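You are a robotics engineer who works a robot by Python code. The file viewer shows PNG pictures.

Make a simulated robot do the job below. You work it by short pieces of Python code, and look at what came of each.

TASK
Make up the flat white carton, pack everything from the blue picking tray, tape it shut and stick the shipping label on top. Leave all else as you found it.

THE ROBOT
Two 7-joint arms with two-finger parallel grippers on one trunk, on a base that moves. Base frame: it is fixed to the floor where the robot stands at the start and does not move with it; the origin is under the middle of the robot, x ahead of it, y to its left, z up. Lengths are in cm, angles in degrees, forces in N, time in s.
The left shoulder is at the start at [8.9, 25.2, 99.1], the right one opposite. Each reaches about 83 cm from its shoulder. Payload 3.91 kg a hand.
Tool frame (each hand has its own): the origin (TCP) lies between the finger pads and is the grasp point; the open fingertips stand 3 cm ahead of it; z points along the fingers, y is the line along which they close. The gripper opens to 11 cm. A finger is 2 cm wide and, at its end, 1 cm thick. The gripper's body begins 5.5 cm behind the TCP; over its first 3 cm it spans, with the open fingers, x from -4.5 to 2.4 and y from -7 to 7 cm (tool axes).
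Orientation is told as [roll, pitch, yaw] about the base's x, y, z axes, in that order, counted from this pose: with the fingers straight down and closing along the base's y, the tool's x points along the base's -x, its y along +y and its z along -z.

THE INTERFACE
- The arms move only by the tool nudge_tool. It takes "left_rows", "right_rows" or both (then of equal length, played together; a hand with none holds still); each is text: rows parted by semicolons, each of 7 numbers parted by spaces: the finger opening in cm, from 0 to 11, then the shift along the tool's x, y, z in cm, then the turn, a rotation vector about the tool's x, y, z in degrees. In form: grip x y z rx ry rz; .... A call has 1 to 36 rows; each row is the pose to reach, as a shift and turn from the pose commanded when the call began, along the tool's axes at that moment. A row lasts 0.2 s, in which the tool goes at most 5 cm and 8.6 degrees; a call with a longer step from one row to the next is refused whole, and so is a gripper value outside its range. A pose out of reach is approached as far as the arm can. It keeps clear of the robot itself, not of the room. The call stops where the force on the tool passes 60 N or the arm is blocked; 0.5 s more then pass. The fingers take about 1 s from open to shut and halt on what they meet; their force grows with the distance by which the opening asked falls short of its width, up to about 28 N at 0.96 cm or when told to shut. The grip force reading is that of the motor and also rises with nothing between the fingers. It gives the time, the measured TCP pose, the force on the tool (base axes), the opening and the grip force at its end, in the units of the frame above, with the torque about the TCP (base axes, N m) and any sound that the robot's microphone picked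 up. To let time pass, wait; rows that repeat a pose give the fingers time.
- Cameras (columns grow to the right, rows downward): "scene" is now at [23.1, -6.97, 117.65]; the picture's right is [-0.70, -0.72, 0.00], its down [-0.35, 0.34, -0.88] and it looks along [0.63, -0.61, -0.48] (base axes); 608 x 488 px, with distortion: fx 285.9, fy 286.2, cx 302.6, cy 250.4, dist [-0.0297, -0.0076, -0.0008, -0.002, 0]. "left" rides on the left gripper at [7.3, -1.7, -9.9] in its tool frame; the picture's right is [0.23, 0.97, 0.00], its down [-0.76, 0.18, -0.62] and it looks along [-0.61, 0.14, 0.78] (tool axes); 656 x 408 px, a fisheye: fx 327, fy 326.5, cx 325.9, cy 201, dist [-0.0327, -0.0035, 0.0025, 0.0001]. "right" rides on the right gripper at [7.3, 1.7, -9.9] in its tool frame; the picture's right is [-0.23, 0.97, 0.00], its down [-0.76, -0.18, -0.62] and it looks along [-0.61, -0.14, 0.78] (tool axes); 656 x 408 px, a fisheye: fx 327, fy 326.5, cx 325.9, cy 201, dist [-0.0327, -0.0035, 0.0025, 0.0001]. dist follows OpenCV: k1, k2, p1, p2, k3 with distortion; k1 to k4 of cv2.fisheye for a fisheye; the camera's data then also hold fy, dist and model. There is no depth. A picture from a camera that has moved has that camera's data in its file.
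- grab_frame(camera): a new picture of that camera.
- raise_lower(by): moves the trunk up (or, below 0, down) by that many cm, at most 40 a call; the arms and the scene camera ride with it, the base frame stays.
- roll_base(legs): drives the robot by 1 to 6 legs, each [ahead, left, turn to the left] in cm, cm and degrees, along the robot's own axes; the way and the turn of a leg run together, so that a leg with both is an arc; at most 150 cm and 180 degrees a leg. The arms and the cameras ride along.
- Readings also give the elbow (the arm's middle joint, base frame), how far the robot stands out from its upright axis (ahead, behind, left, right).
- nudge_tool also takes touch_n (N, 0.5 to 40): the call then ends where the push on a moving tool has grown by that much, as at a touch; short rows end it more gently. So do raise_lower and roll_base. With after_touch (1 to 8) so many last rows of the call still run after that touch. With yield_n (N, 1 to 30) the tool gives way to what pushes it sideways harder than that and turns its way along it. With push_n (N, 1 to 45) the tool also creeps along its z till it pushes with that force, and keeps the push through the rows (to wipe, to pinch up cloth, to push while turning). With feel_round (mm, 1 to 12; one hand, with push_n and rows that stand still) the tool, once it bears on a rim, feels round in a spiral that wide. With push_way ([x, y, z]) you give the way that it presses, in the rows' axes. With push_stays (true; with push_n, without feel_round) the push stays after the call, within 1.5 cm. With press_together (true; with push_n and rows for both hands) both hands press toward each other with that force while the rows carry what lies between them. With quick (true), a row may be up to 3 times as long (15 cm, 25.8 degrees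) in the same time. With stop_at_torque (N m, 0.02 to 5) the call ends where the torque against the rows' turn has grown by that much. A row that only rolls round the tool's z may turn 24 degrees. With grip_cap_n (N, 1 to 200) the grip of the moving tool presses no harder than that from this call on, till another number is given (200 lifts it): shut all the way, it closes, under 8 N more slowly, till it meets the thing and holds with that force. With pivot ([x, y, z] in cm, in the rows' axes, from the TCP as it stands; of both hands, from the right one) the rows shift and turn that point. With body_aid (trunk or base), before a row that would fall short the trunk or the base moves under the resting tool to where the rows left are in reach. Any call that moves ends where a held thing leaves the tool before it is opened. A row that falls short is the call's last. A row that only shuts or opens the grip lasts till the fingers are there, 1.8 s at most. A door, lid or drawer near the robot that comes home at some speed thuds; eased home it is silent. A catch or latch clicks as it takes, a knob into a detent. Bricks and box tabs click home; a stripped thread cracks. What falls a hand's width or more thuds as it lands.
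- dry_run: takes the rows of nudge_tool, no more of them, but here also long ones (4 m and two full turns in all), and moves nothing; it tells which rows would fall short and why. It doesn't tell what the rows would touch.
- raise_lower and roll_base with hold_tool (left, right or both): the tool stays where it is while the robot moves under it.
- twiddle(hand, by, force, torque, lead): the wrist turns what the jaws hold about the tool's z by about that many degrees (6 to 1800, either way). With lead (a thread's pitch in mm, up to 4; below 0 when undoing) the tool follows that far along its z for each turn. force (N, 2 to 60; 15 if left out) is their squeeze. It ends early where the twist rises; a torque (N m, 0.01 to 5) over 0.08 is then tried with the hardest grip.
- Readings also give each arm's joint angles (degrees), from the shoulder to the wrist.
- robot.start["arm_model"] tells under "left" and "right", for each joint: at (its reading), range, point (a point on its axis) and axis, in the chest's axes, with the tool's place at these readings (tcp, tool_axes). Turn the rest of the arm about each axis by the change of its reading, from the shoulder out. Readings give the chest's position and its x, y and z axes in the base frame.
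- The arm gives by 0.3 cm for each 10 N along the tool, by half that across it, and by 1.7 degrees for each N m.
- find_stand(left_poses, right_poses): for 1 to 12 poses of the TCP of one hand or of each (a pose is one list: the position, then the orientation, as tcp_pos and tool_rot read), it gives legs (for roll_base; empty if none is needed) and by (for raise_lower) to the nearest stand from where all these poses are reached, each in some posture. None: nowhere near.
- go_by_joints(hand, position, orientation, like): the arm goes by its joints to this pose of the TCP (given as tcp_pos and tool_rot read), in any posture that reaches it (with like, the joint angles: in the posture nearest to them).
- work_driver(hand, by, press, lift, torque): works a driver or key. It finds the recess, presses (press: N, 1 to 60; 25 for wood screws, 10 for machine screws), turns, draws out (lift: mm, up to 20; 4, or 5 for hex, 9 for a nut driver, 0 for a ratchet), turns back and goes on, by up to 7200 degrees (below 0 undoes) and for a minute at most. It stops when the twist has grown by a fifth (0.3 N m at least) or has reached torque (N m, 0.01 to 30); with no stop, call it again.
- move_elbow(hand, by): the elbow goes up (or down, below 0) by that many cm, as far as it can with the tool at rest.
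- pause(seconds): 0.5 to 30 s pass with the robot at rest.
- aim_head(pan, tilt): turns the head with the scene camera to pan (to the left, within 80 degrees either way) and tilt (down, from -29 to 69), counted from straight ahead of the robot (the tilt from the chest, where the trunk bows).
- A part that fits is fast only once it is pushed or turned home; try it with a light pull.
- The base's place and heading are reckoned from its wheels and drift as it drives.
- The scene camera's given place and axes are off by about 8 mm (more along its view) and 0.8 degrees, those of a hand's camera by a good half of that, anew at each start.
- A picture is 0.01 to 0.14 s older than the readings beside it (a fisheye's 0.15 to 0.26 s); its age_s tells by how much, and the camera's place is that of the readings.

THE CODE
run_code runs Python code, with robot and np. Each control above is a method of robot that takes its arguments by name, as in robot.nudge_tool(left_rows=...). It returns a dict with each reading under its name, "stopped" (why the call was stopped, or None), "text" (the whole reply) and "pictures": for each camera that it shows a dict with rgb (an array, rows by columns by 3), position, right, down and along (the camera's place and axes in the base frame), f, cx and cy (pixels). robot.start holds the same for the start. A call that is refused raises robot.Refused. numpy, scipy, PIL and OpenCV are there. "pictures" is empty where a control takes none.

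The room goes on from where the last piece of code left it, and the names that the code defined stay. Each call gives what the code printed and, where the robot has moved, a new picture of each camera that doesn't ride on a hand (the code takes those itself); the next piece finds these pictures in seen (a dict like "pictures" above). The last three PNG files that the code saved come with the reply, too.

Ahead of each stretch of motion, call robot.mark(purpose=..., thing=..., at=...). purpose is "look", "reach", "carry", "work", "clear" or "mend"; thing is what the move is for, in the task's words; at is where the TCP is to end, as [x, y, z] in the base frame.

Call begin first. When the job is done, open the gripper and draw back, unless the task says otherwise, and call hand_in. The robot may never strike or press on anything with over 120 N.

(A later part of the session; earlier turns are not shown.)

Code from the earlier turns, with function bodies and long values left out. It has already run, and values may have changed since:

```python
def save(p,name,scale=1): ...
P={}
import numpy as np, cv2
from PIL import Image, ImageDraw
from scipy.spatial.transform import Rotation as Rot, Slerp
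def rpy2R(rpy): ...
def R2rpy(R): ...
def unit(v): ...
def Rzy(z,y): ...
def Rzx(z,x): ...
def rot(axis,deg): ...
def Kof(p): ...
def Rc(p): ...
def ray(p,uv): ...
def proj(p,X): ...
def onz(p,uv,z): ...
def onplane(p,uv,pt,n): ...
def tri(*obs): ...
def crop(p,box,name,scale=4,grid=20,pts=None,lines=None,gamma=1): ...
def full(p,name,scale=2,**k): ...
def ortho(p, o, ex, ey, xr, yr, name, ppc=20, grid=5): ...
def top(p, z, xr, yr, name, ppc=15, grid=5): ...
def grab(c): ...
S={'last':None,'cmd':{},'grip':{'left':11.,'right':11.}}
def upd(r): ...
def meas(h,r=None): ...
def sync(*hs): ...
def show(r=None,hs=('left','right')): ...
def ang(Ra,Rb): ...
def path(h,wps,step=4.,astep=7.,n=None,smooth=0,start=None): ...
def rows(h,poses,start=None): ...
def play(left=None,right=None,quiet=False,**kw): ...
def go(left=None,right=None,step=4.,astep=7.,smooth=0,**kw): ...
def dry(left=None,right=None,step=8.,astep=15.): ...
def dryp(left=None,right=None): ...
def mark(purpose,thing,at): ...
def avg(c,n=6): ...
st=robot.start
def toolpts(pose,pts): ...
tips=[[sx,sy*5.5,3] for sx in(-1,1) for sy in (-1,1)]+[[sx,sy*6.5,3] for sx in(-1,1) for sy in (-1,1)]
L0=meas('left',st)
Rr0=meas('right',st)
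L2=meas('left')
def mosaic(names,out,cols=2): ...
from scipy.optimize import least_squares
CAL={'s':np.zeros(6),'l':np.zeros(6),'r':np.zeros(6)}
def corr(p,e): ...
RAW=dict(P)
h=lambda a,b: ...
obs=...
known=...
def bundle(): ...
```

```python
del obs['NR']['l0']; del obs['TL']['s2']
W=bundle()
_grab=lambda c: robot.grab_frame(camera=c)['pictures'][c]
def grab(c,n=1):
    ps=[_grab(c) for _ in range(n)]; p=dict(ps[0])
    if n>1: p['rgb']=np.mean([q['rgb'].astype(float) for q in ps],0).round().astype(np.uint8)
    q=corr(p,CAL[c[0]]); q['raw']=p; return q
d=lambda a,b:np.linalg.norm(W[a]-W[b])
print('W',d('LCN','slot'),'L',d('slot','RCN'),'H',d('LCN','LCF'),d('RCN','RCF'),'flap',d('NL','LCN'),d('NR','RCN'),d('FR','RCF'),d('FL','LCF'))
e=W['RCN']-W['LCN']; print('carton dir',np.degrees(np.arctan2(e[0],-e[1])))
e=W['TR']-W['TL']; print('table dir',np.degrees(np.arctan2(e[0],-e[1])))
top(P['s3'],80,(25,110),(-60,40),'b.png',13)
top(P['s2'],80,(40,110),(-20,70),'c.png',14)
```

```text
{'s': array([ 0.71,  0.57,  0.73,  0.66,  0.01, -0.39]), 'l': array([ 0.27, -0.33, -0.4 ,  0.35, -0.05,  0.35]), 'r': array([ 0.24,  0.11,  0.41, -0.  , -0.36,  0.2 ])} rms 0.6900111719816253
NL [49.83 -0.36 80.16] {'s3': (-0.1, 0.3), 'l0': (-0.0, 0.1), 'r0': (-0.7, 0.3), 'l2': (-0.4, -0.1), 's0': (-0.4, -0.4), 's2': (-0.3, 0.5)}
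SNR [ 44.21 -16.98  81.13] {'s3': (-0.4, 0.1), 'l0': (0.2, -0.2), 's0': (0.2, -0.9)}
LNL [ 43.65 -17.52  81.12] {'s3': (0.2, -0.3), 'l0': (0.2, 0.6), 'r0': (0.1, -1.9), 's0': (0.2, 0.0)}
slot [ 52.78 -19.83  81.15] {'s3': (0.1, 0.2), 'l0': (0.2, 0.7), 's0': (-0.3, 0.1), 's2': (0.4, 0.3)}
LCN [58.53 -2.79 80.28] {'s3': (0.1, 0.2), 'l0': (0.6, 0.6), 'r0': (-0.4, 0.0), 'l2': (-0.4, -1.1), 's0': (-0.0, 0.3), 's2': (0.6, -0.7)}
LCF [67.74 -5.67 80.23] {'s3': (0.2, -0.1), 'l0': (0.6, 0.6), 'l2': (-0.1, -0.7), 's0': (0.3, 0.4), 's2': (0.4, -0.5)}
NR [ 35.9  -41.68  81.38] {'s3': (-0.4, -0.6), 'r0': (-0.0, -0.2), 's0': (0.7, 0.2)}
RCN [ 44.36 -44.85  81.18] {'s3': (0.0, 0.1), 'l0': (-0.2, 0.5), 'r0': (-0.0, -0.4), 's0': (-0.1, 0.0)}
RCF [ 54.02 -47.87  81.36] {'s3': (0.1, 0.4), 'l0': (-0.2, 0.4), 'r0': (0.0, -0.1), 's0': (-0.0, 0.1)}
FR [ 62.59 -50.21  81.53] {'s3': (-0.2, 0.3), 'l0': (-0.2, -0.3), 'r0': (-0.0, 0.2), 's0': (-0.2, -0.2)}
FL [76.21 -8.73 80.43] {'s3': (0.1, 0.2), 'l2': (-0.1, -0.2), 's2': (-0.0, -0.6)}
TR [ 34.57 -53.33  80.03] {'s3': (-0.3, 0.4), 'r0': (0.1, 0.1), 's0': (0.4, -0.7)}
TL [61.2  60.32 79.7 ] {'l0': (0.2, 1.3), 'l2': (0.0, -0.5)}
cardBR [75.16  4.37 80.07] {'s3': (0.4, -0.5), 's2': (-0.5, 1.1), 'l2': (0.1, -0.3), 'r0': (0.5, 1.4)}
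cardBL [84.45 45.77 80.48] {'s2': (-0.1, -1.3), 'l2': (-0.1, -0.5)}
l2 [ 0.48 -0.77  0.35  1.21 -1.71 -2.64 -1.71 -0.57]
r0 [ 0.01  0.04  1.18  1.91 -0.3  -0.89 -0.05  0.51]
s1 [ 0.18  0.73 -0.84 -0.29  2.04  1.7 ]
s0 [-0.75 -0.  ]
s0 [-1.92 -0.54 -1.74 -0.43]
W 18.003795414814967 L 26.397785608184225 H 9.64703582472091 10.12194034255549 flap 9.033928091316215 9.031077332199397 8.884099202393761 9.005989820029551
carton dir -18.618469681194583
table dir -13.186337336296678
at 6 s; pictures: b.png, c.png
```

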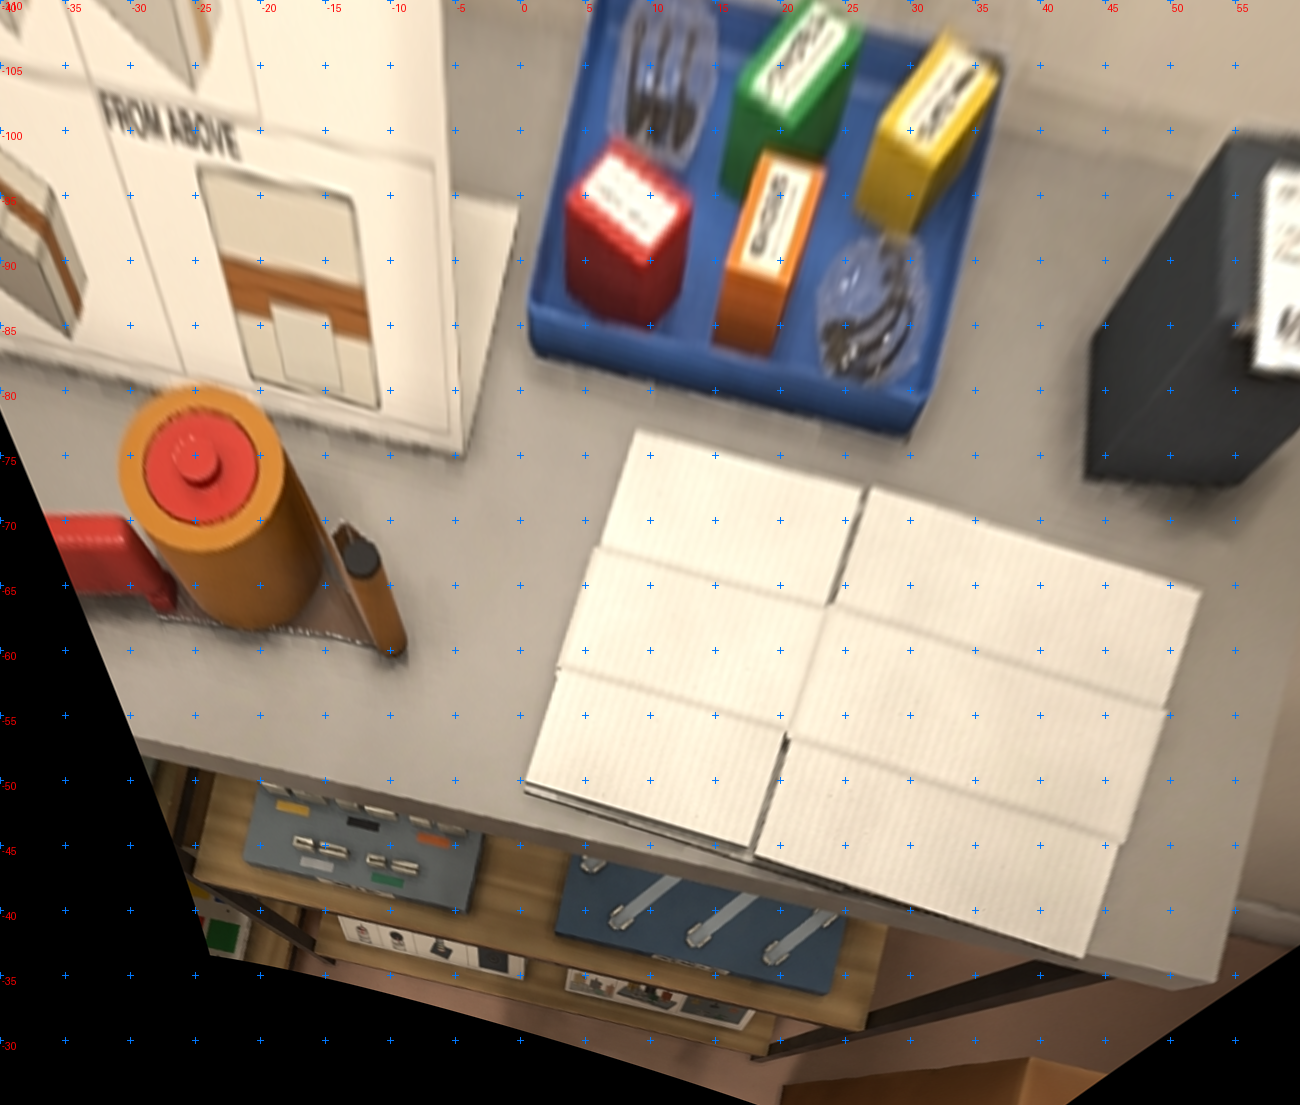

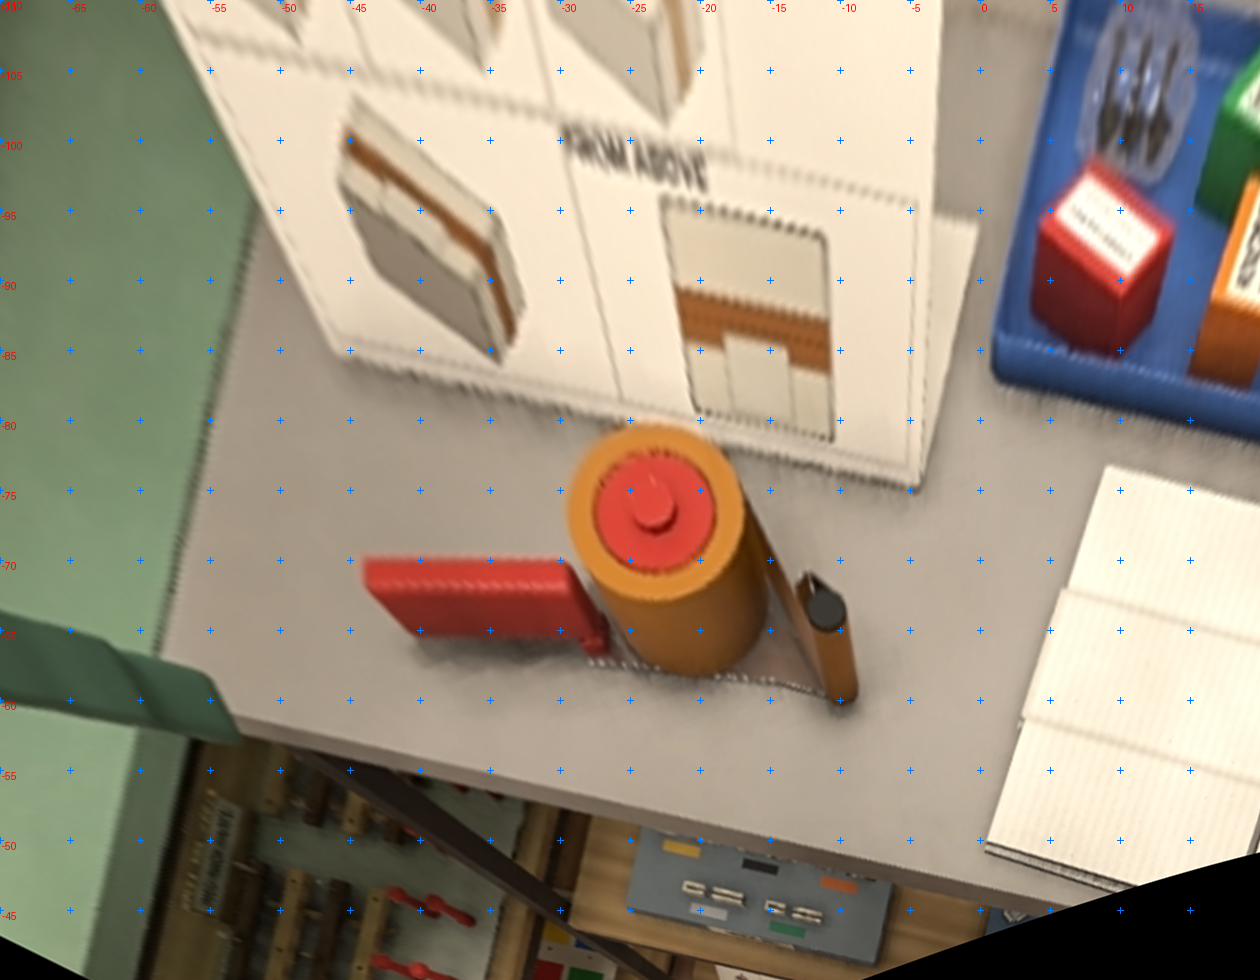

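```python
helper3=r'''
AM=robot.start['arm_model']
def chest(r=None):
    r=r or S['last']; return np.array(r['chest position'],float), np.array(r['chest axes'],float).T
def _rv(a,t):
    a=a/np.linalg.norm(a); K=np.array([[0,-a[2],a[1]],[a[2],0,-a[0]],[-a[1],a[0],0]]); return np.eye(3)+np.sin(t)*K+(1-np.cos(t))*K@K
def fk(h,q,ch=None):
    m=AM[h]; cp,cR=ch or chest(); R=cR.copy(); t=cp.copy(); pts=[]; axs=[]
    for i in range(7):
        a=np.array(m['axis'][i],float); p=np.array(m['point'][i],float)
        pts.append(R@p+t); axs.append(R@a)
        Ri=_rv(a,np.radians(q[i]-m['at'][i])); t=t+R@(p-Ri@p); R=R@Ri
    return R@np.array(m['tcp'])+t, R@np.array(m['tool_axes']).T, np.array(pts), np.array(axs)
def ik(h,p,R,q0,ch=None,it=60,mid=0.03):
    rg=np.array(AM[h]['range'],float); q=np.array(q0,float); c=rg.mean(1); hw=(rg[:,1]-rg[:,0])/2
    for k in range(it):
        tp,tR,pts,axs=fk(h,q,ch)
        U,_,V=np.linalg.svd(R@tR.T); e=np.r_[(p-tp)/30,Rot.from_matrix(U@V).as_rotvec()]
        J=np.vstack([np.cross(axs,tp-pts).T/30,axs.T])
        Ji=J.T@np.linalg.inv(J@J.T+1e-3*np.eye(6)); s=(q-c)/hw
        dq=Ji@e+((np.eye(7)-Ji@J)@(-mid*5*s**5) if k<it-8 else 0)
        dq*=min(1,.3/max(np.abs(dq).max(),1e-9)); q=np.clip(q+np.degrees(dq),rg[:,0]+1,rg[:,1]-1)
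    return q,np.linalg.norm(e[:3])*30,np.degrees(np.linalg.norm(e[3:]))
def track(h,poses,q=None,ch=None,every=1,it=16):
    q=np.array(S['last'][h+'_joint angles'] if q is None else q,float)
    for i,w in enumerate(poses):
        q,ep,er=ik(h,np.array(w[0],float),w[1],q,ch,it=it)
        if i%every==0 or i==len(poses)-1 or ep>.5 or er>2:
            pts=fk(h,q,ch)[2]; print(i,np.round(w[0],1),q.round(0),'elb',pts[3].round(0),'wr',pts[5].round(0),'' if ep<.5 and er<2 else 'ERR %.1f %.1f'%(ep,er))
    return q
def sols(h,p,R,ch=None,n=30):
    rg=np.array(AM[h]['range'],float); rs=np.random.RandomState(0); out=[]
    for _ in range(n):
        q,ep,er=ik(h,np.array(p,float),R,rg[:,0]+rs.rand(7)*(rg[:,1]-rg[:,0]),ch,it=70)
        if ep<.3 and er<1 and all(np.abs(q-o).max()>35 for o in out): out.append(q)
    for q in out: print(q.round(0),'elb',fk(h,q,ch)[2][3].round(0),'margin',np.minimum(q-rg[:,0],rg[:,1]-q).min().round(0))
    return out
'''
open('helper3.py','w').write(helper3); exec(helper3)
for h_ in ('left','right'):
    t_=fk(h_,S['last'][h_+'_joint angles']); print(t_[0],R2rpy(t_[1]),meas(h_)[0]); print(t_[2])
ZT=79.7
ca=np.radians(-18.6); cv_=np.array([np.cos(ca),np.sin(ca),0]); cu=np.array([np.sin(ca),-np.cos(ca),0]); Z=np.array([0,0,1.])
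C0=(W['LCN']+W['LCF'])/2; C0[2]=ZT
C1=(W['RCN']+W['RCF'])/2
print(C0,C1,(C1-C0)@cu,(C1-C0)@cv_)
for n in W: print(n,round((W[n]-C0)@cu,2),round((W[n]-C0)@cv_,2),round(W[n][2],2))
```

```text
[ 41.83  35.9  100.1 ] [ -0.17 -29.9   -0.14] [ 41.91  35.92 100.09]
[[  8.89  18.14  99.08]
 [  8.89  25.14  99.08]
 [ 10.21  35.02  99.52]
 [ 15.62  57.7  102.38]
 [ 22.26  52.05 107.83]
 [ 32.36  35.98 116.57]
 [ 35.1   35.95 111.8 ]]
[ 31.94 -42.72 109.34] [ 0.04 -0.09 -0.07] [ 32.01 -42.73 109.38]
[[  8.89 -18.26  99.08]
 [  8.89 -25.26  99.08]
 [  6.92 -33.65 104.12]
 [  4.87 -52.88 117.44]
 [ 13.78 -51.15 122.26]
 [ 31.91 -42.73 128.34]
 [ 31.91 -42.73 122.83]]
[63.13 -4.23 79.7 ] [ 49.19 -46.36  81.27] 44.37559269360823 0.22232862406948656
NL 0.58 -13.84 80.16
SNR 18.12 -13.86 81.13
LNL 18.8 -14.22 81.12
slot 18.08 -4.84 81.15
LCN 0.1 -4.82 80.28
LCF -0.1 4.82 80.23
NR 44.18 -13.86 81.38
RCN 44.48 -4.84 81.18
RCF 44.27 5.28 81.36
FR 43.75 14.15 81.53
FL 0.09 13.82 80.43
TR 55.64 -11.41 80.03
TL -60.56 -22.43 79.7
cardBR -11.99 8.66 80.07
cardBL -54.19 4.25 80.48
at 6 s; pictures: none, as the robot has not moved
```

```python
def cpt(u,v,z): return C0+u*cu+v*cv_+z*Z
def Rl(lean):  # left: fingers down and to the right, camera on top
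    z=np.sin(np.radians(lean))*cu-np.cos(np.radians(lean))*Z; return Rzx(z,cu)
def Rr(lean,sx):  # right: lean>0 -> fingers point down-right ; sx=+1 camera to the right
    z=np.sin(np.radians(lean))*cu-np.cos(np.radians(lean))*Z; return Rzx(z,sx*cu)
def at(R,local,world): return np.array(world,float)-R@np.array(local,float)
for lean in (25,40):
    R=Rl(lean); p=at(R,[-1,0,3],cpt(-.5,0,0)); print('left',lean,p,R2rpy(R)); sols('left',p,R)
for sx in (1,-1):
  for lean,uz in ((0,(44.4,1.3)),(20,(28,18))):
    R=Rr(lean,sx); p=at(R,[-sx,0,2],cpt(uz[0],0,uz[1])); print('right',sx,lean,p,R2rpy(R)); sols('right',p,R)
```

```text
left 25 [63.41 -3.41 82.84] [-0.  25.  71.4]
[124.   3. -83.  49. -74.  83. -64.] elb [42. 24. 98.] margin 26.0
[116.   0. -62.  49.  86. -92. 117.] elb [42. 23. 95.] margin 23.0
left 40 [63.66 -2.65 82.64] [ 0.  40.  71.4]
[119.   7. -77.  48. -66.  80. -71.] elb [42. 26. 96.] margin 30.0
[113.   5. -62.  48. 100. -86. 111.] elb [42. 25. 93.] margin 28.0
[ 100.  -19.    4.   48.   31. -113.   99.] elb [39. 15. 88.] margin 2.0
right 1 0 [ 48.65 -47.26  83.  ] [ 0.   0.  71.4]
[111.  76. -67. 101. -92.  99. 133.] elb [ 20. -57.  97.] margin 16.0
[ -1. 113.  27. 101. 106. -75. -50.] elb [ 20. -55. 109.] margin 34.0
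[ 131.  -19.   90.  101.  -94.  -90. -153.] elb [ 41. -17. 102.] margin 4.0
[ 107.   75.  -62.  101.   87. -100.  -48.] elb [ 20. -57.  97.] margin 15.0
[134. -19.  94. 101.  83.  87.  27.] elb [ 41. -17. 103.] margin 4.0
[  7. 126.   8. 101. -60.  62. 124.] elb [ 21. -52. 115.] margin 21.0
[-28. 105.  64. 101. -84.  88. 132.] elb [ 19. -57. 103.] margin 27.0
right 1 20 [ 54.12 -31.01  99.92] [-0.  20.  71.4]
[ -10.  145.   55.   86.  114. -104.  -33.] elb [ 31. -42. 118.] margin 2.0
right -1 0 [ 48.65 -47.26  83.  ] [   0.     0.  -108.6]
[113.  76. -70. 101. -92.  98. -47.] elb [ 20. -57.  98.] margin 17.0
[ 107.   75.  -62.  101.   87. -100.  132.] elb [ 20. -57.  97.] margin 15.0
[130. -19.  90. 101. -94. -91.  27.] elb [ 41. -17. 101.] margin 4.0
[  6. 121.  14. 101. -65.  67. -54.] elb [ 20. -53. 113.] margin 26.0
[ 146.  -17.  108.  101.   73.   75. -150.] elb [ 40. -18. 109.] margin 6.0
[-10. 109.  41. 101. 101. -81. 131.] elb [ 19. -56. 106.] margin 34.0
right -1 20 [ 54.12 -31.01  99.92] [   0.   -20.  -108.6]
[ -8. 146.  52.  86. -64. 102. -34.] elb [ 30. -42. 118.] margin 1.0
[  -8.  146.   52.   86.  116. -102.  146.] elb [ 30. -42. 118.] margin 1.0
[ 159.   39. -107.   86.  104. -114.  150.] elb [ 33. -44. 113.] margin 1.0
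[ 159.   39. -106.   86.  -76.  114.  -30.] elb [ 33. -44. 113.] margin 1.0
at 6 s; pictures: none, as the robot has not moved
```

```python
print('orange box corner',tri((P['s0'],h(884,766)),(P['r0'],h(473,86)),(P['s3'],h(1138,769))))
print('leg top',onz(P['s3'],h(1120,662),76.5),'shelf corner',tri((P['s3'],h(950,808)),(P['s0'],h(767,868)),(P['r0'],h(598,88))))
# gun measures
print('roller top',tri((P['s2'],(335.2,326.4)),(P['l2'],(103.3,110.3)),(P['s3'],h(292,521)),(P['r0'],(630,184.5))))
print('blade top',tri((P['s2'],(331.5,315.5)),(P['l2'],(116.3,121.3))))
print('roll top centre',tri((P['s2'],(288.6,292.8)),(P['s3'],h(159,500))))
print('handle rear top near',tri((P['s2'],(195.5,286)),(P['l2'],(333,151))))
print('handle front top near',tri((P['s2'],(252,299)),(P['l2'],(228,131.5))))
print('handle rear bottom near',tri((P['s2'],(197.5,298)),(P['l2'],(335.5,131))))
print('label corners',tri((P['s3'],(429.8,173.5)),(P['l0'],(23,226.5)),(P['s0'],h(556,483))),tri((P['s3'],(461.3,170)),(P['s0'],h(606,464))),tri((P['s3'],(403.2,151.2)),(P['l0'],(43,272)),(P['s0'],h(505,450))))
```

```text
orange box corner (array([ 30.86, -58.97,  61.21]), array([0.15, 0.14, 0.06]))
leg top [ 35.92 -49.51  76.5 ] shelf corner (array([ 37.33, -50.5 ,  43.34]), array([0.18, 0.09, 0.12]))
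roller top (array([60.74,  9.92, 85.29]), array([0.12, 0.06, 0.05, 0.06]))
blade top (array([63.16, 11.09, 85.18]), array([0.04, 0.04]))
roll top centre (array([65.83, 20.05, 85.71]), array([0.05, 0.05]))
handle rear top near (array([63.78, 39.64, 84.01]), array([0.15, 0.15]))
handle front top near (array([63.75, 26.65, 84.08]), array([0.02, 0.02]))
handle rear bottom near (array([63.68, 39.64, 81.08]), array([0.15, 0.15]))
label corners (array([ 67.95, -43.59,  88.33]), array([0.12, 0.05, 0.08])) (array([ 67.91, -51.39,  88.23]), array([0.03, 0.03])) (array([ 79.72, -44.9 ,  88.2 ]), array([0.19, 0.09, 0.12]))
at 6 s; pictures: none, as the robot has not moved
```

```python
mark('reach','flat white carton',[63,-3,88])
r=upd(robot.roll_base(legs=[[0,0,-14]])); sync()
r=upd(robot.raise_lower(by=18,hold_tool='both')); sync(); print(r['text'])
upd(robot.aim_head(pan=-3,tilt=50))
P['s4']=grab('scene',4)
full(P['s4'],'a.png',2,pts=np.array(list(W.values())))
print({k:v for k,v in P['s4'].items() if k not in('rgb','raw')})
```

```text
clock: 10.3
left_tcp_pos: [49.44, 24.71, 99.97]
left_tool_rot: [-0.2, -29.7, -14.3]
left_force: [0.2, -0.8, -0.8]
left_wrist_torque: [0.01, 0.0, 0.02]
left_width: 10.99
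left_grip_force: 0.1
left_joint angles: [117.0, 86.0, -94.3, 137.2, -114.5, 70.9, -124.7]
left_elbow: [24.9, 53.82, 117.08]
right_tcp_pos: [20.67, -49.06, 109.18]
right_tool_rot: [0.0, 0.0, -14.2]
right_force: [0.5, -0.2, -0.7]
right_wrist_torque: [0.01, 0.01, 0.0]
right_width: 11.02
right_grip_force: 0.1
right_joint angles: [45.5, 107.3, -8.9, 127.7, 111.2, -90.8, 33.2]
right_elbow: [-9.38, -56.35, 126.71]
trunk travel left (down, up): [-42.9, 8.5]
robot x, y, heading: [0.0, 0.19, -14.0]
stands out: [44.3, 28.0, 65.0, 64.8]
chest position: [3.55, -0.96, 117.67]
chest axes: [[0.8889, -0.2231, -0.4001], [0.2434, 0.9699, 0.0], [0.388, -0.0974, 0.9165]]
head pan, tilt: [-17.1, 42.1]
{'position': array([ 17.41,  -5.56, 132.25]), 'right': array([-0.29, -0.96,  0.  ]), 'down': array([-0.73,  0.22, -0.65]), 'along': array([ 0.62, -0.19, -0.76]), 'f': 285.9, 'cx': 302.6, 'cy': 250.4, 'fy': 286.2, 'dist': array([-0.03, -0.01, -0.  , -0.  ,  0.  ]), 'model': 'radial', 'age_s': 0.026}
at 11 s; pictures: scene, a.png
```

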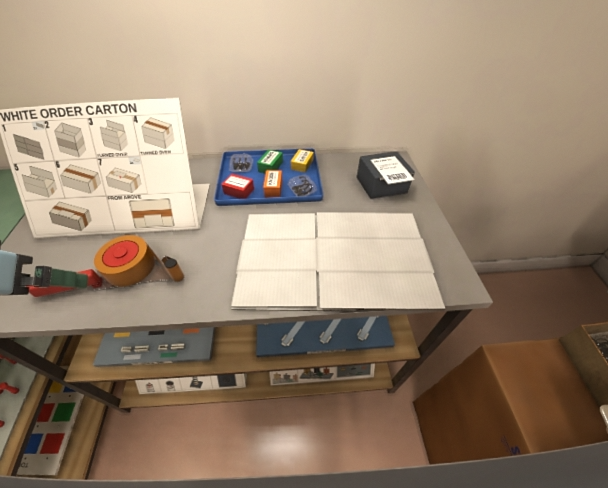

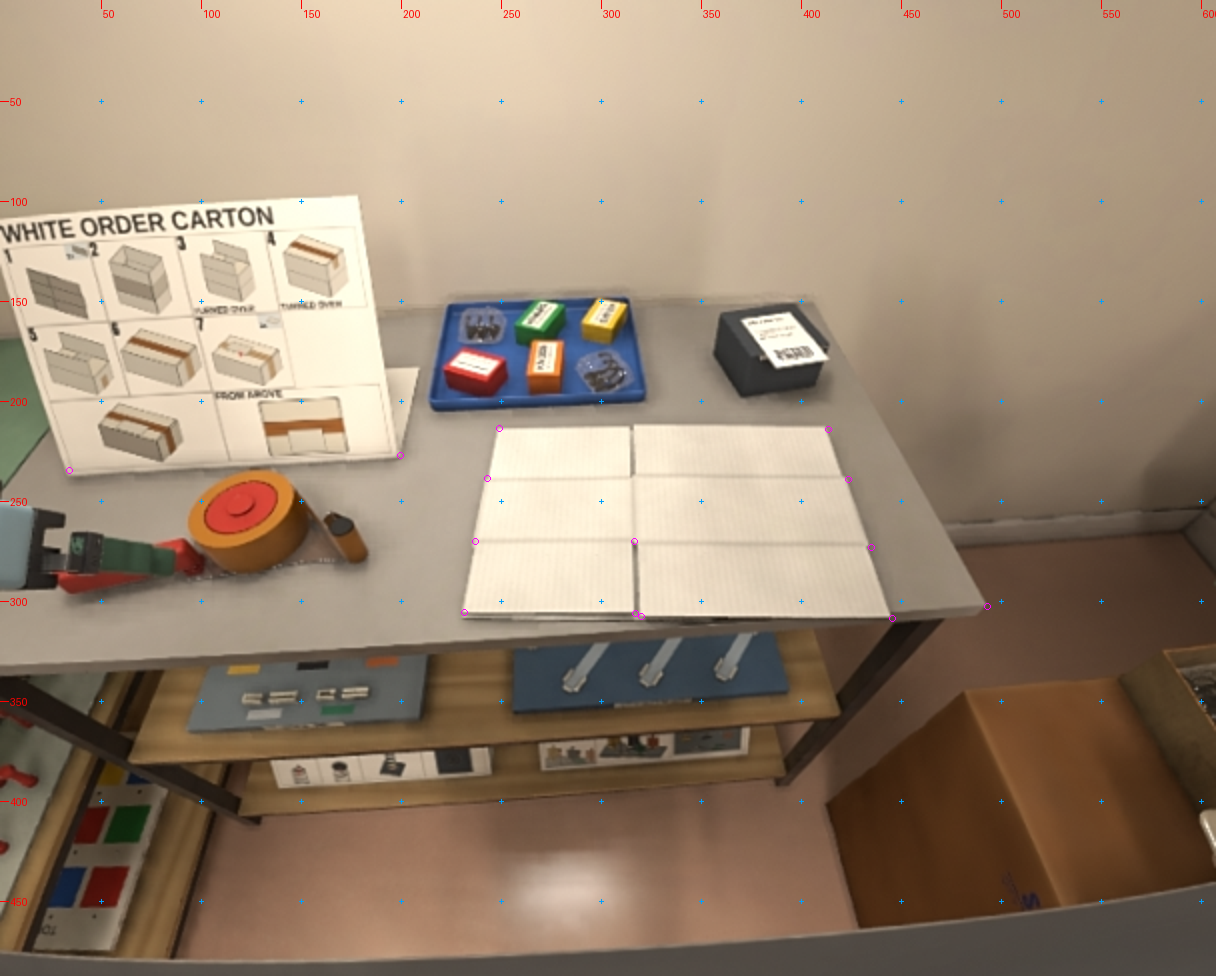

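```python
RL=Rl(30); pL=at(RL,[-1,0,3],cpt(-1.0,0,0))
RR=Rr(0,1); pR=at(RR,[-1,0,3],cpt(45.6,0.2,0))
wl=[(pL+[-2,3,12],RL,5),(pL+[0,0,2.0],RL,5)]
wr=[(pR+[-2,-1,10],RR,5),(pR+[0,0,2.0],RR,5)]
track('left',path('left',wl),every=4); q=track('right',path('right',wr),every=4)
dry(left=wl,right=wr)
def arc(th): return 26.4+18*np.cos(np.radians(th)),18*np.sin(np.radians(th))
ww=[]
for th in range(10,101,10):
    R=Rr(th*.15,1); u,z=arc(th); ww.append((at(R,[-1,0,2],cpt(u,0.2,z+1)),R,5))
track('right',ww,q=q)
dry(right=wr+ww)
```

```text
0 [50.3 23.1 99.6] [ 113.   81.  -90.  134. -112.   74. -118.] elb [ 27.  52. 117.] wr [ 42.  25. 117.] 
4 [53.5 16.6 98.2] [ 109.   64.  -85.  118. -101.   80.  -96.] elb [ 35.  47. 116.] wr [ 49.  19. 117.] 
8 [56.8 10.1 96.9] [108.  51. -85. 100. -89.  79. -80.] elb [ 40.  41. 115.] wr [ 56.  14. 115.] 
12 [60.   3.6 95.5] [105.  39. -84.  82. -78.  75. -67.] elb [ 43.  35. 113.] wr [ 62.  11. 113.] 
16 [63.  -1.7 88.1] [ 98.  27. -83.  61. -75.  70. -67.] elb [ 44.  28. 109.] wr [ 66.   7. 105.] 
17 [63.7 -2.7 84.8] [ 95.  23. -83.  54. -75.  68. -71.] elb [ 43.  26. 107.] wr [ 67.   6. 101.] 
0 [ 22.7 -49.1 107.9] [ 33. 108.  -0. 126. 110. -87.  27.] elb [ -7. -57. 128.] wr [ 23. -49. 127.] 
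4 [ 30.6 -49.2 102.8] [ -4. 117.  22. 115. 109. -73.   1.] elb [  2. -57. 130.] wr [ 31. -49. 122.] 
8 [ 38.5 -49.3  97.8] [-29. 125.  38. 100. 108. -68. -27.] elb [ 10. -55. 128.] wr [ 39. -49. 117.] 
12 [ 46.5 -49.5  92.7] [-47. 136.  48.  79. 110. -66. -59.] elb [ 18. -53. 123.] wr [ 46. -49. 112.] 
15 [ 48.5 -48.5  84.7] [-59. 142.  49.  70. 110. -59. -61.] elb [ 22. -51. 119.] wr [ 48. -48. 104.] 
9 rows: every row is in reach
0 [ 48.9 -47.   85.9] [-57. 144.  49.  72. 109. -61. -57.] elb [ 22. -50. 119.] wr [ 49. -47. 105.] 
1 [ 49.2 -46.2  88.9] [-54. 144.  51.  74. 107. -65. -55.] elb [ 22. -50. 121.] wr [ 50. -45. 108.] 
2 [ 49.7 -44.9  91.8] [-52. 145.  53.  76. 106. -69. -52.] elb [ 22. -50. 122.] wr [ 50. -43. 111.] 
3 [ 50.3 -43.1  94.4] [-50. 146.  55.  76. 105. -73. -49.] elb [ 23. -49. 123.] wr [ 51. -41. 113.] 
4 [ 51.  -41.   96.6] [-51. 146.  61.  76. 103. -79. -46.] elb [ 23. -49. 123.] wr [ 51. -40. 115.] ERR 1.4 1.8
5 [ 51.8 -38.5  98.4] [-53. 146.  67.  75. 100. -84. -43.] elb [ 23. -49. 123.] wr [ 52. -39. 117.] ERR 3.5 4.2
6 [ 52.7 -35.7  99.8] [-54. 146.  72.  74.  97. -89. -40.] elb [ 23. -49. 122.] wr [ 52. -39. 118.] ERR 6.3 7.3
7 [ 53.7 -32.8 100.6] [-56. 146.  76.  73.  95. -93. -37.] elb [ 23. -49. 121.] wr [ 53. -39. 119.] ERR 9.6 11.0
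8 [ 54.7 -29.8 100.9] [-58. 146.  79.  72.  93. -96. -34.] elb [ 23. -49. 121.] wr [ 53. -39. 119.] ERR 13.2 15.0
9 [ 55.8 -26.8 100.6] [-59. 146.  80.  71.  92. -98. -31.] elb [ 23. -49. 120.] wr [ 53. -40. 119.] ERR 17.0 19.1
18 rows: right hand would fall short: row 16, 17, 18 (row 16: joint 1, 2 at its end (1 is at the shoulder); short by 4.2 cm and 2.0 degrees; another posture of the arm reaches the last pose; with body_aid the robot looks for a place from which the rows are in reach)
at 11 s; pictures: scene
```

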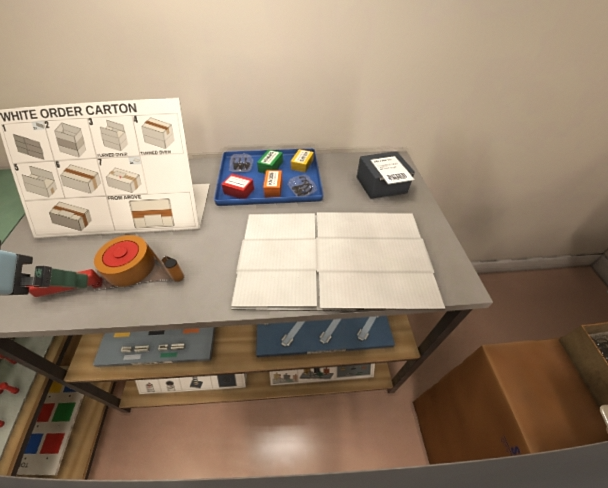

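```python
RR=Rr(0,-1); pR=at(RR,[1,0,3],cpt(45.6,0.2,0))
pre=pR+[-1,0,16]
qg,_,_=ik('right',pre,RR,[90,55,-85,85,-85,75,-47]); print(qg)
q0=np.array(S['last']['right_joint angles'])
for t in np.linspace(0,1,9):
    a=fk('right',q0+(qg-q0)*t); print(a[0].round(0),a[1][:,2].round(1),a[2][3].round(0))
ww=[(pR+[0,0,1],RR,5)]
for th in range(10,101,10):
    R=Rr(th*.15,-1); u,z=arc(th); ww.append((at(R,[1,0,2],cpt(u,0.2,z+1)),R,5))
track('right',ww,q=qg,it=30)
```

```text
[116.8   48.6  -93.72  78.73 -87.65  89.13 -55.44]
[ 21. -49. 109.] [ 0. -0. -1.] [ -9. -57. 127.]
[ 31. -56. 110.] [ 0.5 -0.2 -0.8] [ -9. -58. 122.]
[ 39. -61. 114.] [ 0.8 -0.3 -0.5] [ -7. -59. 119.]
[ 45. -61. 118.] [ 1.  -0.2 -0.1] [ -4. -59. 116.]
[ 49. -55. 120.] [1.  0.1 0.1] [ -0. -59. 114.]
[ 51. -46. 117.] [0.8 0.5 0.1] [  4. -59. 113.]
[ 51. -40. 110.] [ 0.6  0.7 -0.3] [  9. -58. 113.]
[ 49. -41. 101.] [ 0.3  0.6 -0.8] [ 13. -56. 115.]
[ 47. -48.  99.] [-0.  0. -1.] [ 17. -54. 118.]
0 [ 48.5 -48.5  83.7] [101.  43. -94.  69. -94.  75. -59.] elb [ 19. -52. 111.] wr [ 48. -48. 103.] 
1 [ 48.9 -47.   85.9] [103.  43. -93.  72. -96.  78. -55.] elb [ 19. -52. 112.] wr [ 49. -47. 105.] 
2 [ 49.2 -46.2  88.9] [106.  42. -94.  74. -95.  82. -53.] elb [ 20. -52. 113.] wr [ 50. -45. 108.] 
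3 [ 49.7 -44.9  91.8] [110.  41. -95.  76. -94.  85. -50.] elb [ 21. -51. 115.] wr [ 50. -43. 111.] 
4 [ 50.3 -43.1  94.4] [114.  39. -97.  76. -93.  87. -48.] elb [ 22. -51. 117.] wr [ 51. -41. 113.] 
5 [ 51.  -41.   96.6] [117.  36. -99.  76. -91.  89. -45.] elb [ 23. -49. 118.] wr [ 52. -39. 115.] 
6 [ 51.8 -38.5  98.4] [ 120.   32. -101.   75.  -89.   91.  -43.] elb [ 24. -48. 120.] wr [ 53. -36. 117.] 
7 [ 52.7 -35.7  99.8] [ 122.   27. -102.   73.  -87.   92.  -41.] elb [ 26. -45. 121.] wr [ 54. -32. 118.] 
8 [ 53.7 -32.8 100.6] [ 124.   22. -104.   70.  -85.   93.  -39.] elb [ 28. -43. 122.] wr [ 55. -29. 119.] 
9 [ 54.7 -29.8 100.9] [ 124.   16. -105.   66.  -84.   94.  -38.] elb [ 29. -40. 122.] wr [ 56. -26. 119.] 
10 [ 55.8 -26.8 100.6] [ 123.   10. -105.   61.  -84.   95.  -37.] elb [ 30. -37. 122.] wr [ 57. -22. 119.]
at 11 s; pictures: none, as the robot has not moved
```

```python
mark('reach','flat white carton',pR)
r=upd(robot.go_by_joints(hand='right',position=[float(x) for x in pre],orientation=[float(x) for x in R2rpy(RR)],like=[float(x) for x in qg])); sync('right'); show(r,('right',))
wl=[(pL+[-2,3,12],RL,5),(pL+[0,0,1.5],RL,5)]
go(left=wl,right=[(pR+[0,0,1.5],RR,5)],smooth=2)
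P['s5']=grab('scene',3); P['l5']=grab('left',3); P['r5']=grab('right',3)
full(P['l5'],'a.png',2,pts=np.array(list(W.values()))); full(P['r5'],'b.png',2,pts=np.array(list(W.values())))
```

```text
t 18.0 stopped: None
  right [47.36, -48.52, 98.65] [0.1, 0.0, -108.6] F [-0.3, -0.1, -0.2] T [-0.04, 0.0, -0.01] w 11.02 g 0.0 
     q [115.9, 48.9, -92.9, 79.0, -88.3, 89.2, -55.4] elb [16.96, -54.03, 118.02]
t 22.2 stopped: None
  left [63.53, -2.6, 84.4] [-0.2, 30.3, 71.4] F [0.4, -0.2, 0.8] T [0.03, -0.01, 0.0] w 5.04 g 0.1 
     q [96.6, 23.1, -87.4, 53.8, -70.9, 65.8, -72.4] elb [43.57, 25.55, 107.72]
  right [48.49, -48.36, 84.21] [-0.3, -0.2, -108.5] F [-0.3, 0.3, 0.7] T [0.01, -0.04, -0.02] w 5.03 g 0.0 
     q [102.7, 43.1, -96.8, 69.2, -92.4, 74.5, -58.6] elb [19.41, -52.13, 111.84]
  > left joints allow a turn about the tool's z of: [100.0, -260.0]
  > right joints allow a turn about the tool's z of: [230.0, -110.0]
at 22 s; pictures: scene, a.png, b.png
```

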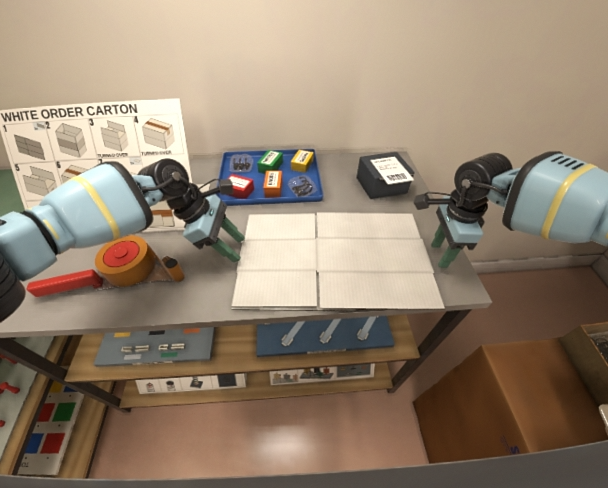

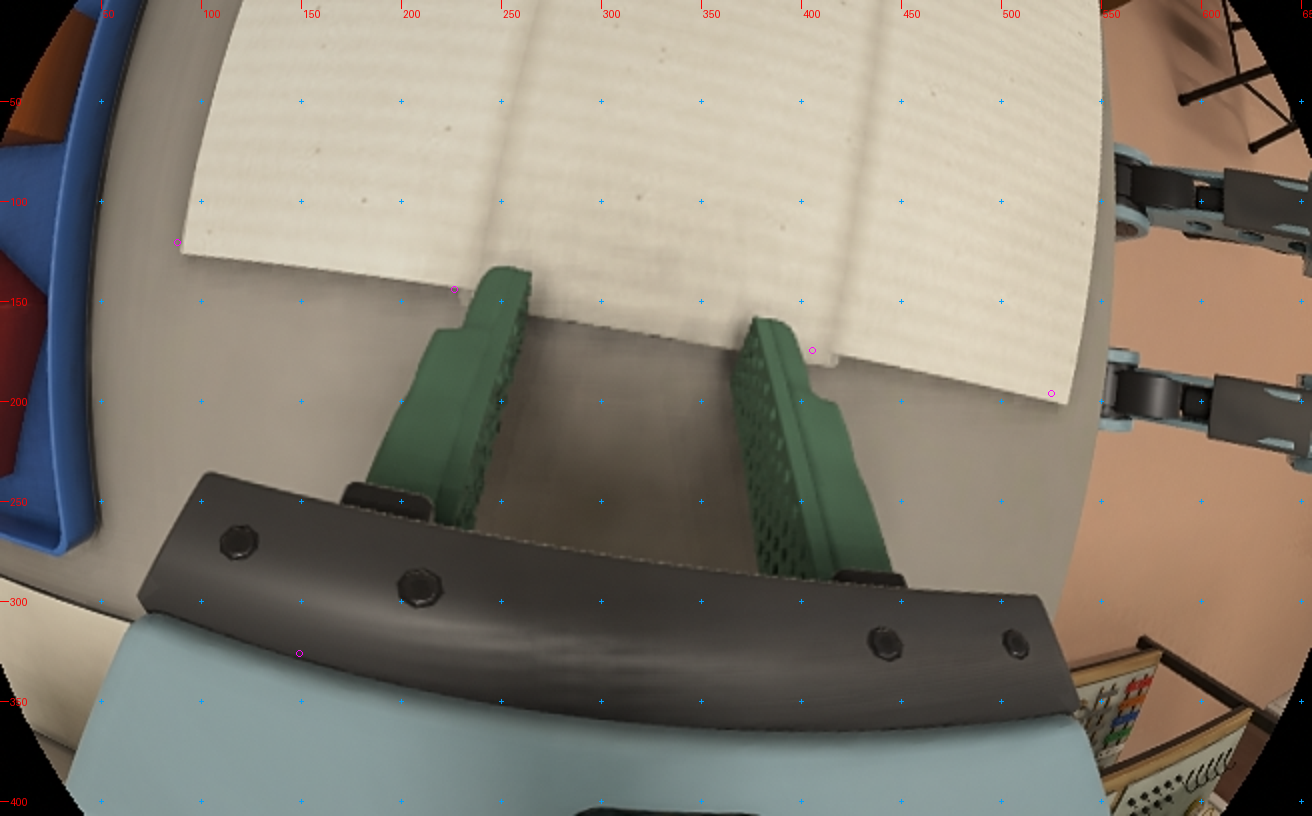

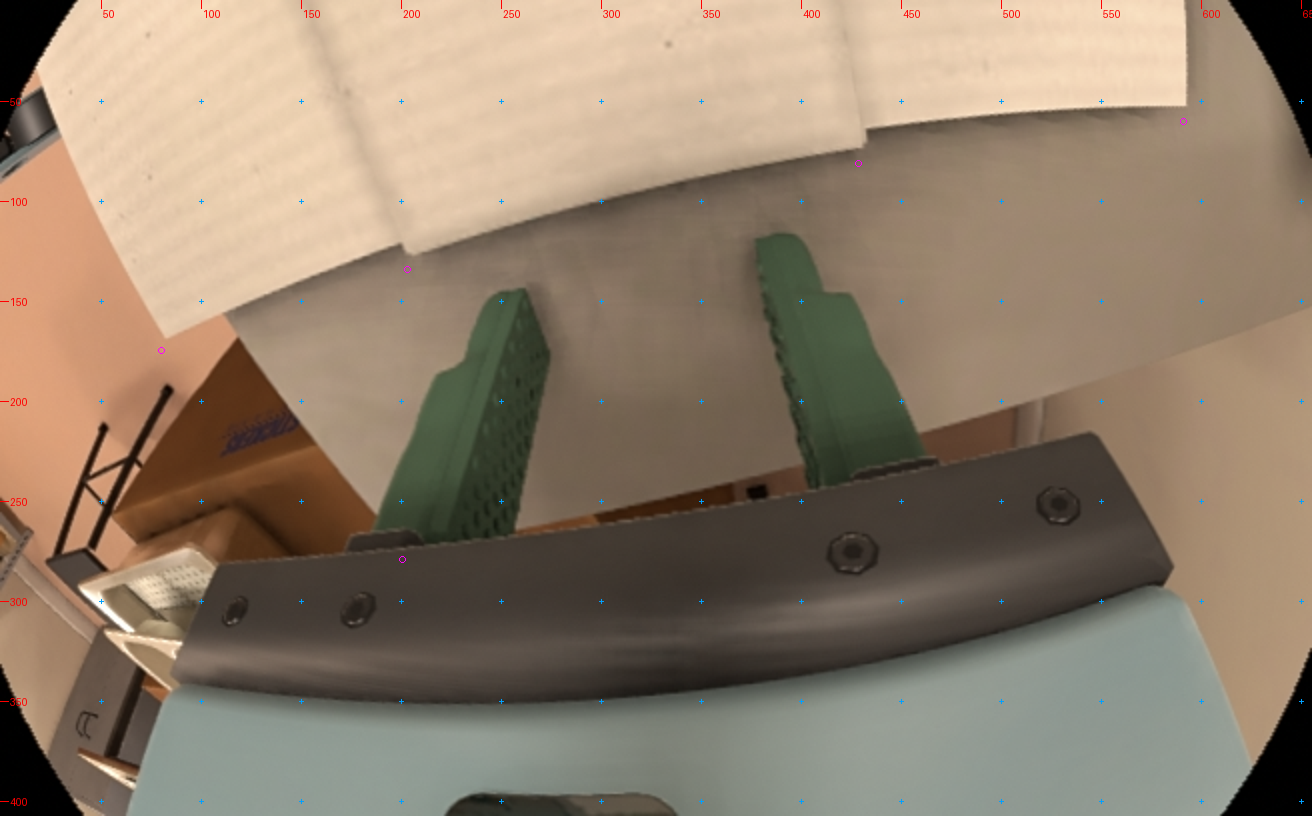

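```python
pL=at(RL,[-1,0,3],cpt(-1.7,-0.1,0))
mark('reach','flat white carton',pL)
r=go(left=[(pL+[0,0,0.8],RL,5),(pL+[0,0,-0.8],RL,5)],step=.4,touch_n=4)
print('tip corner',toolpts(meas('left'),[[-1,0,3]]))
```

```text
t 24.0 stopped: stopped in row 7 (left hand): the force on the tool changed by as much as was asked; the commanded pose now lies on the row's line, as far along as the tool got
  left [63.76, -1.88, 83.09] [-0.2, 30.3, 71.5] F [-0.4, 0.3, 0.4] T [0.02, 0.02, 0.04] w 5.04 g 0.0 
     q [95.4, 23.0, -87.2, 52.0, -70.9, 65.5, -74.5] elb [43.29, 25.82, 107.15]
  > left joints allow a turn about the tool's z of: [100.0, -270.0]
  > stopped in row 7 (left hand): the force on the tool changed by as much as was asked; the commanded pose now lies on the row's line, as far along as the tool got
tip corner [[63.56 -2.5  80.  ]]
at 24 s; pictures: scene
```

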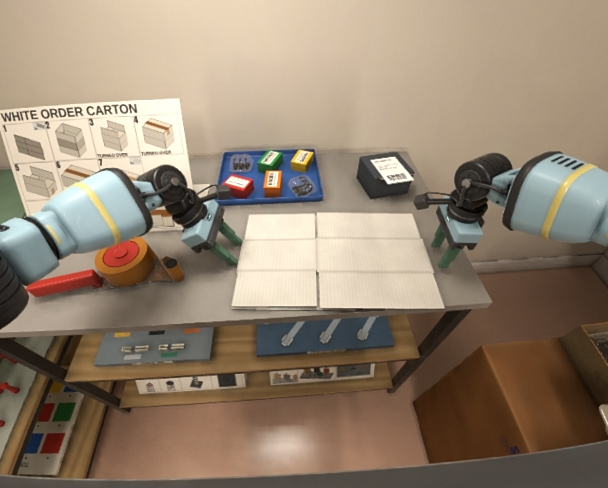

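```python
ZT=79.95; C0[2]=ZT
p1=at(RR,[1,0,3],cpt(44.9,0.2,0.3)); p2=at(RR,[1,0,3],cpt(42.3,0.2,0.3))
mark('work','flat white carton',p2)
r=go(left=[(S['cmd']['left'][0]-[0,0,.12],RL,5)],right=[(p1,RR,5)],step=1,quiet=True)
r=go(right=[(p2,RR,5)],step=.2,touch_n=4); show(r,('left',))
t_=toolpts(meas('right'),[[1,0,3]])[0]-C0; print('right face u,z',t_@cu,t_[2])
P['l6']=grab('left',2); P['r6']=grab('right',2); P['s6']=grab('scene',2)
full(P['l6'],'a.png',1.5); full(P['r6'],'b.png',1.5); crop(P['s6'],(200,190,470,330),'c.png',5)
```

```text
t 27.4 stopped: stopped in row 10 (right hand): the force on the tool changed by as much as was asked; the commanded pose now lies on the row's line, as far along as the tool got
  right [49.12, -46.14, 83.24] [-0.3, -0.2, -108.4] F [-0.4, 1.0, -0.6] T [-0.01, 0.02, -0.03] w 5.03 g 0.1 
     q [101.9, 40.7, -96.8, 69.2, -93.3, 73.9, -56.0] elb [19.89, -51.01, 111.25]
  > right joints allow a turn about the tool's z of: [230.0, -110.0]
  > stopped in row 10 (right hand): the force on the tool changed by as much as was asked; the commanded pose now lies on the row's line, as far along as the tool got
t 27.4 stopped: stopped in row 10 (right hand): the force on the tool changed by as much as was asked; the commanded pose now lies on the row's line, as far along as the tool got
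  left [63.96, -1.78, 83.12] [0.3, 29.6, 71.7] F [-0.6, 0.2, 1.3] T [-0.01, 0.0, 0.05] w 5.02 g 0.4 
     q [95.6, 22.8, -87.3, 51.4, -71.0, 66.1, -74.4] elb [43.12, 25.76, 107.51]
  > right joints allow a turn about the tool's z of: [230.0, -110.0]
  > stopped in row 10 (right hand): the force on the tool changed by as much as was asked; the commanded pose now lies on the row's line, as far along as the tool got
right face u,z 43.2011572317486 0.28656874861857773
at 27 s; pictures: scene, a.png, b.png, c.png
```

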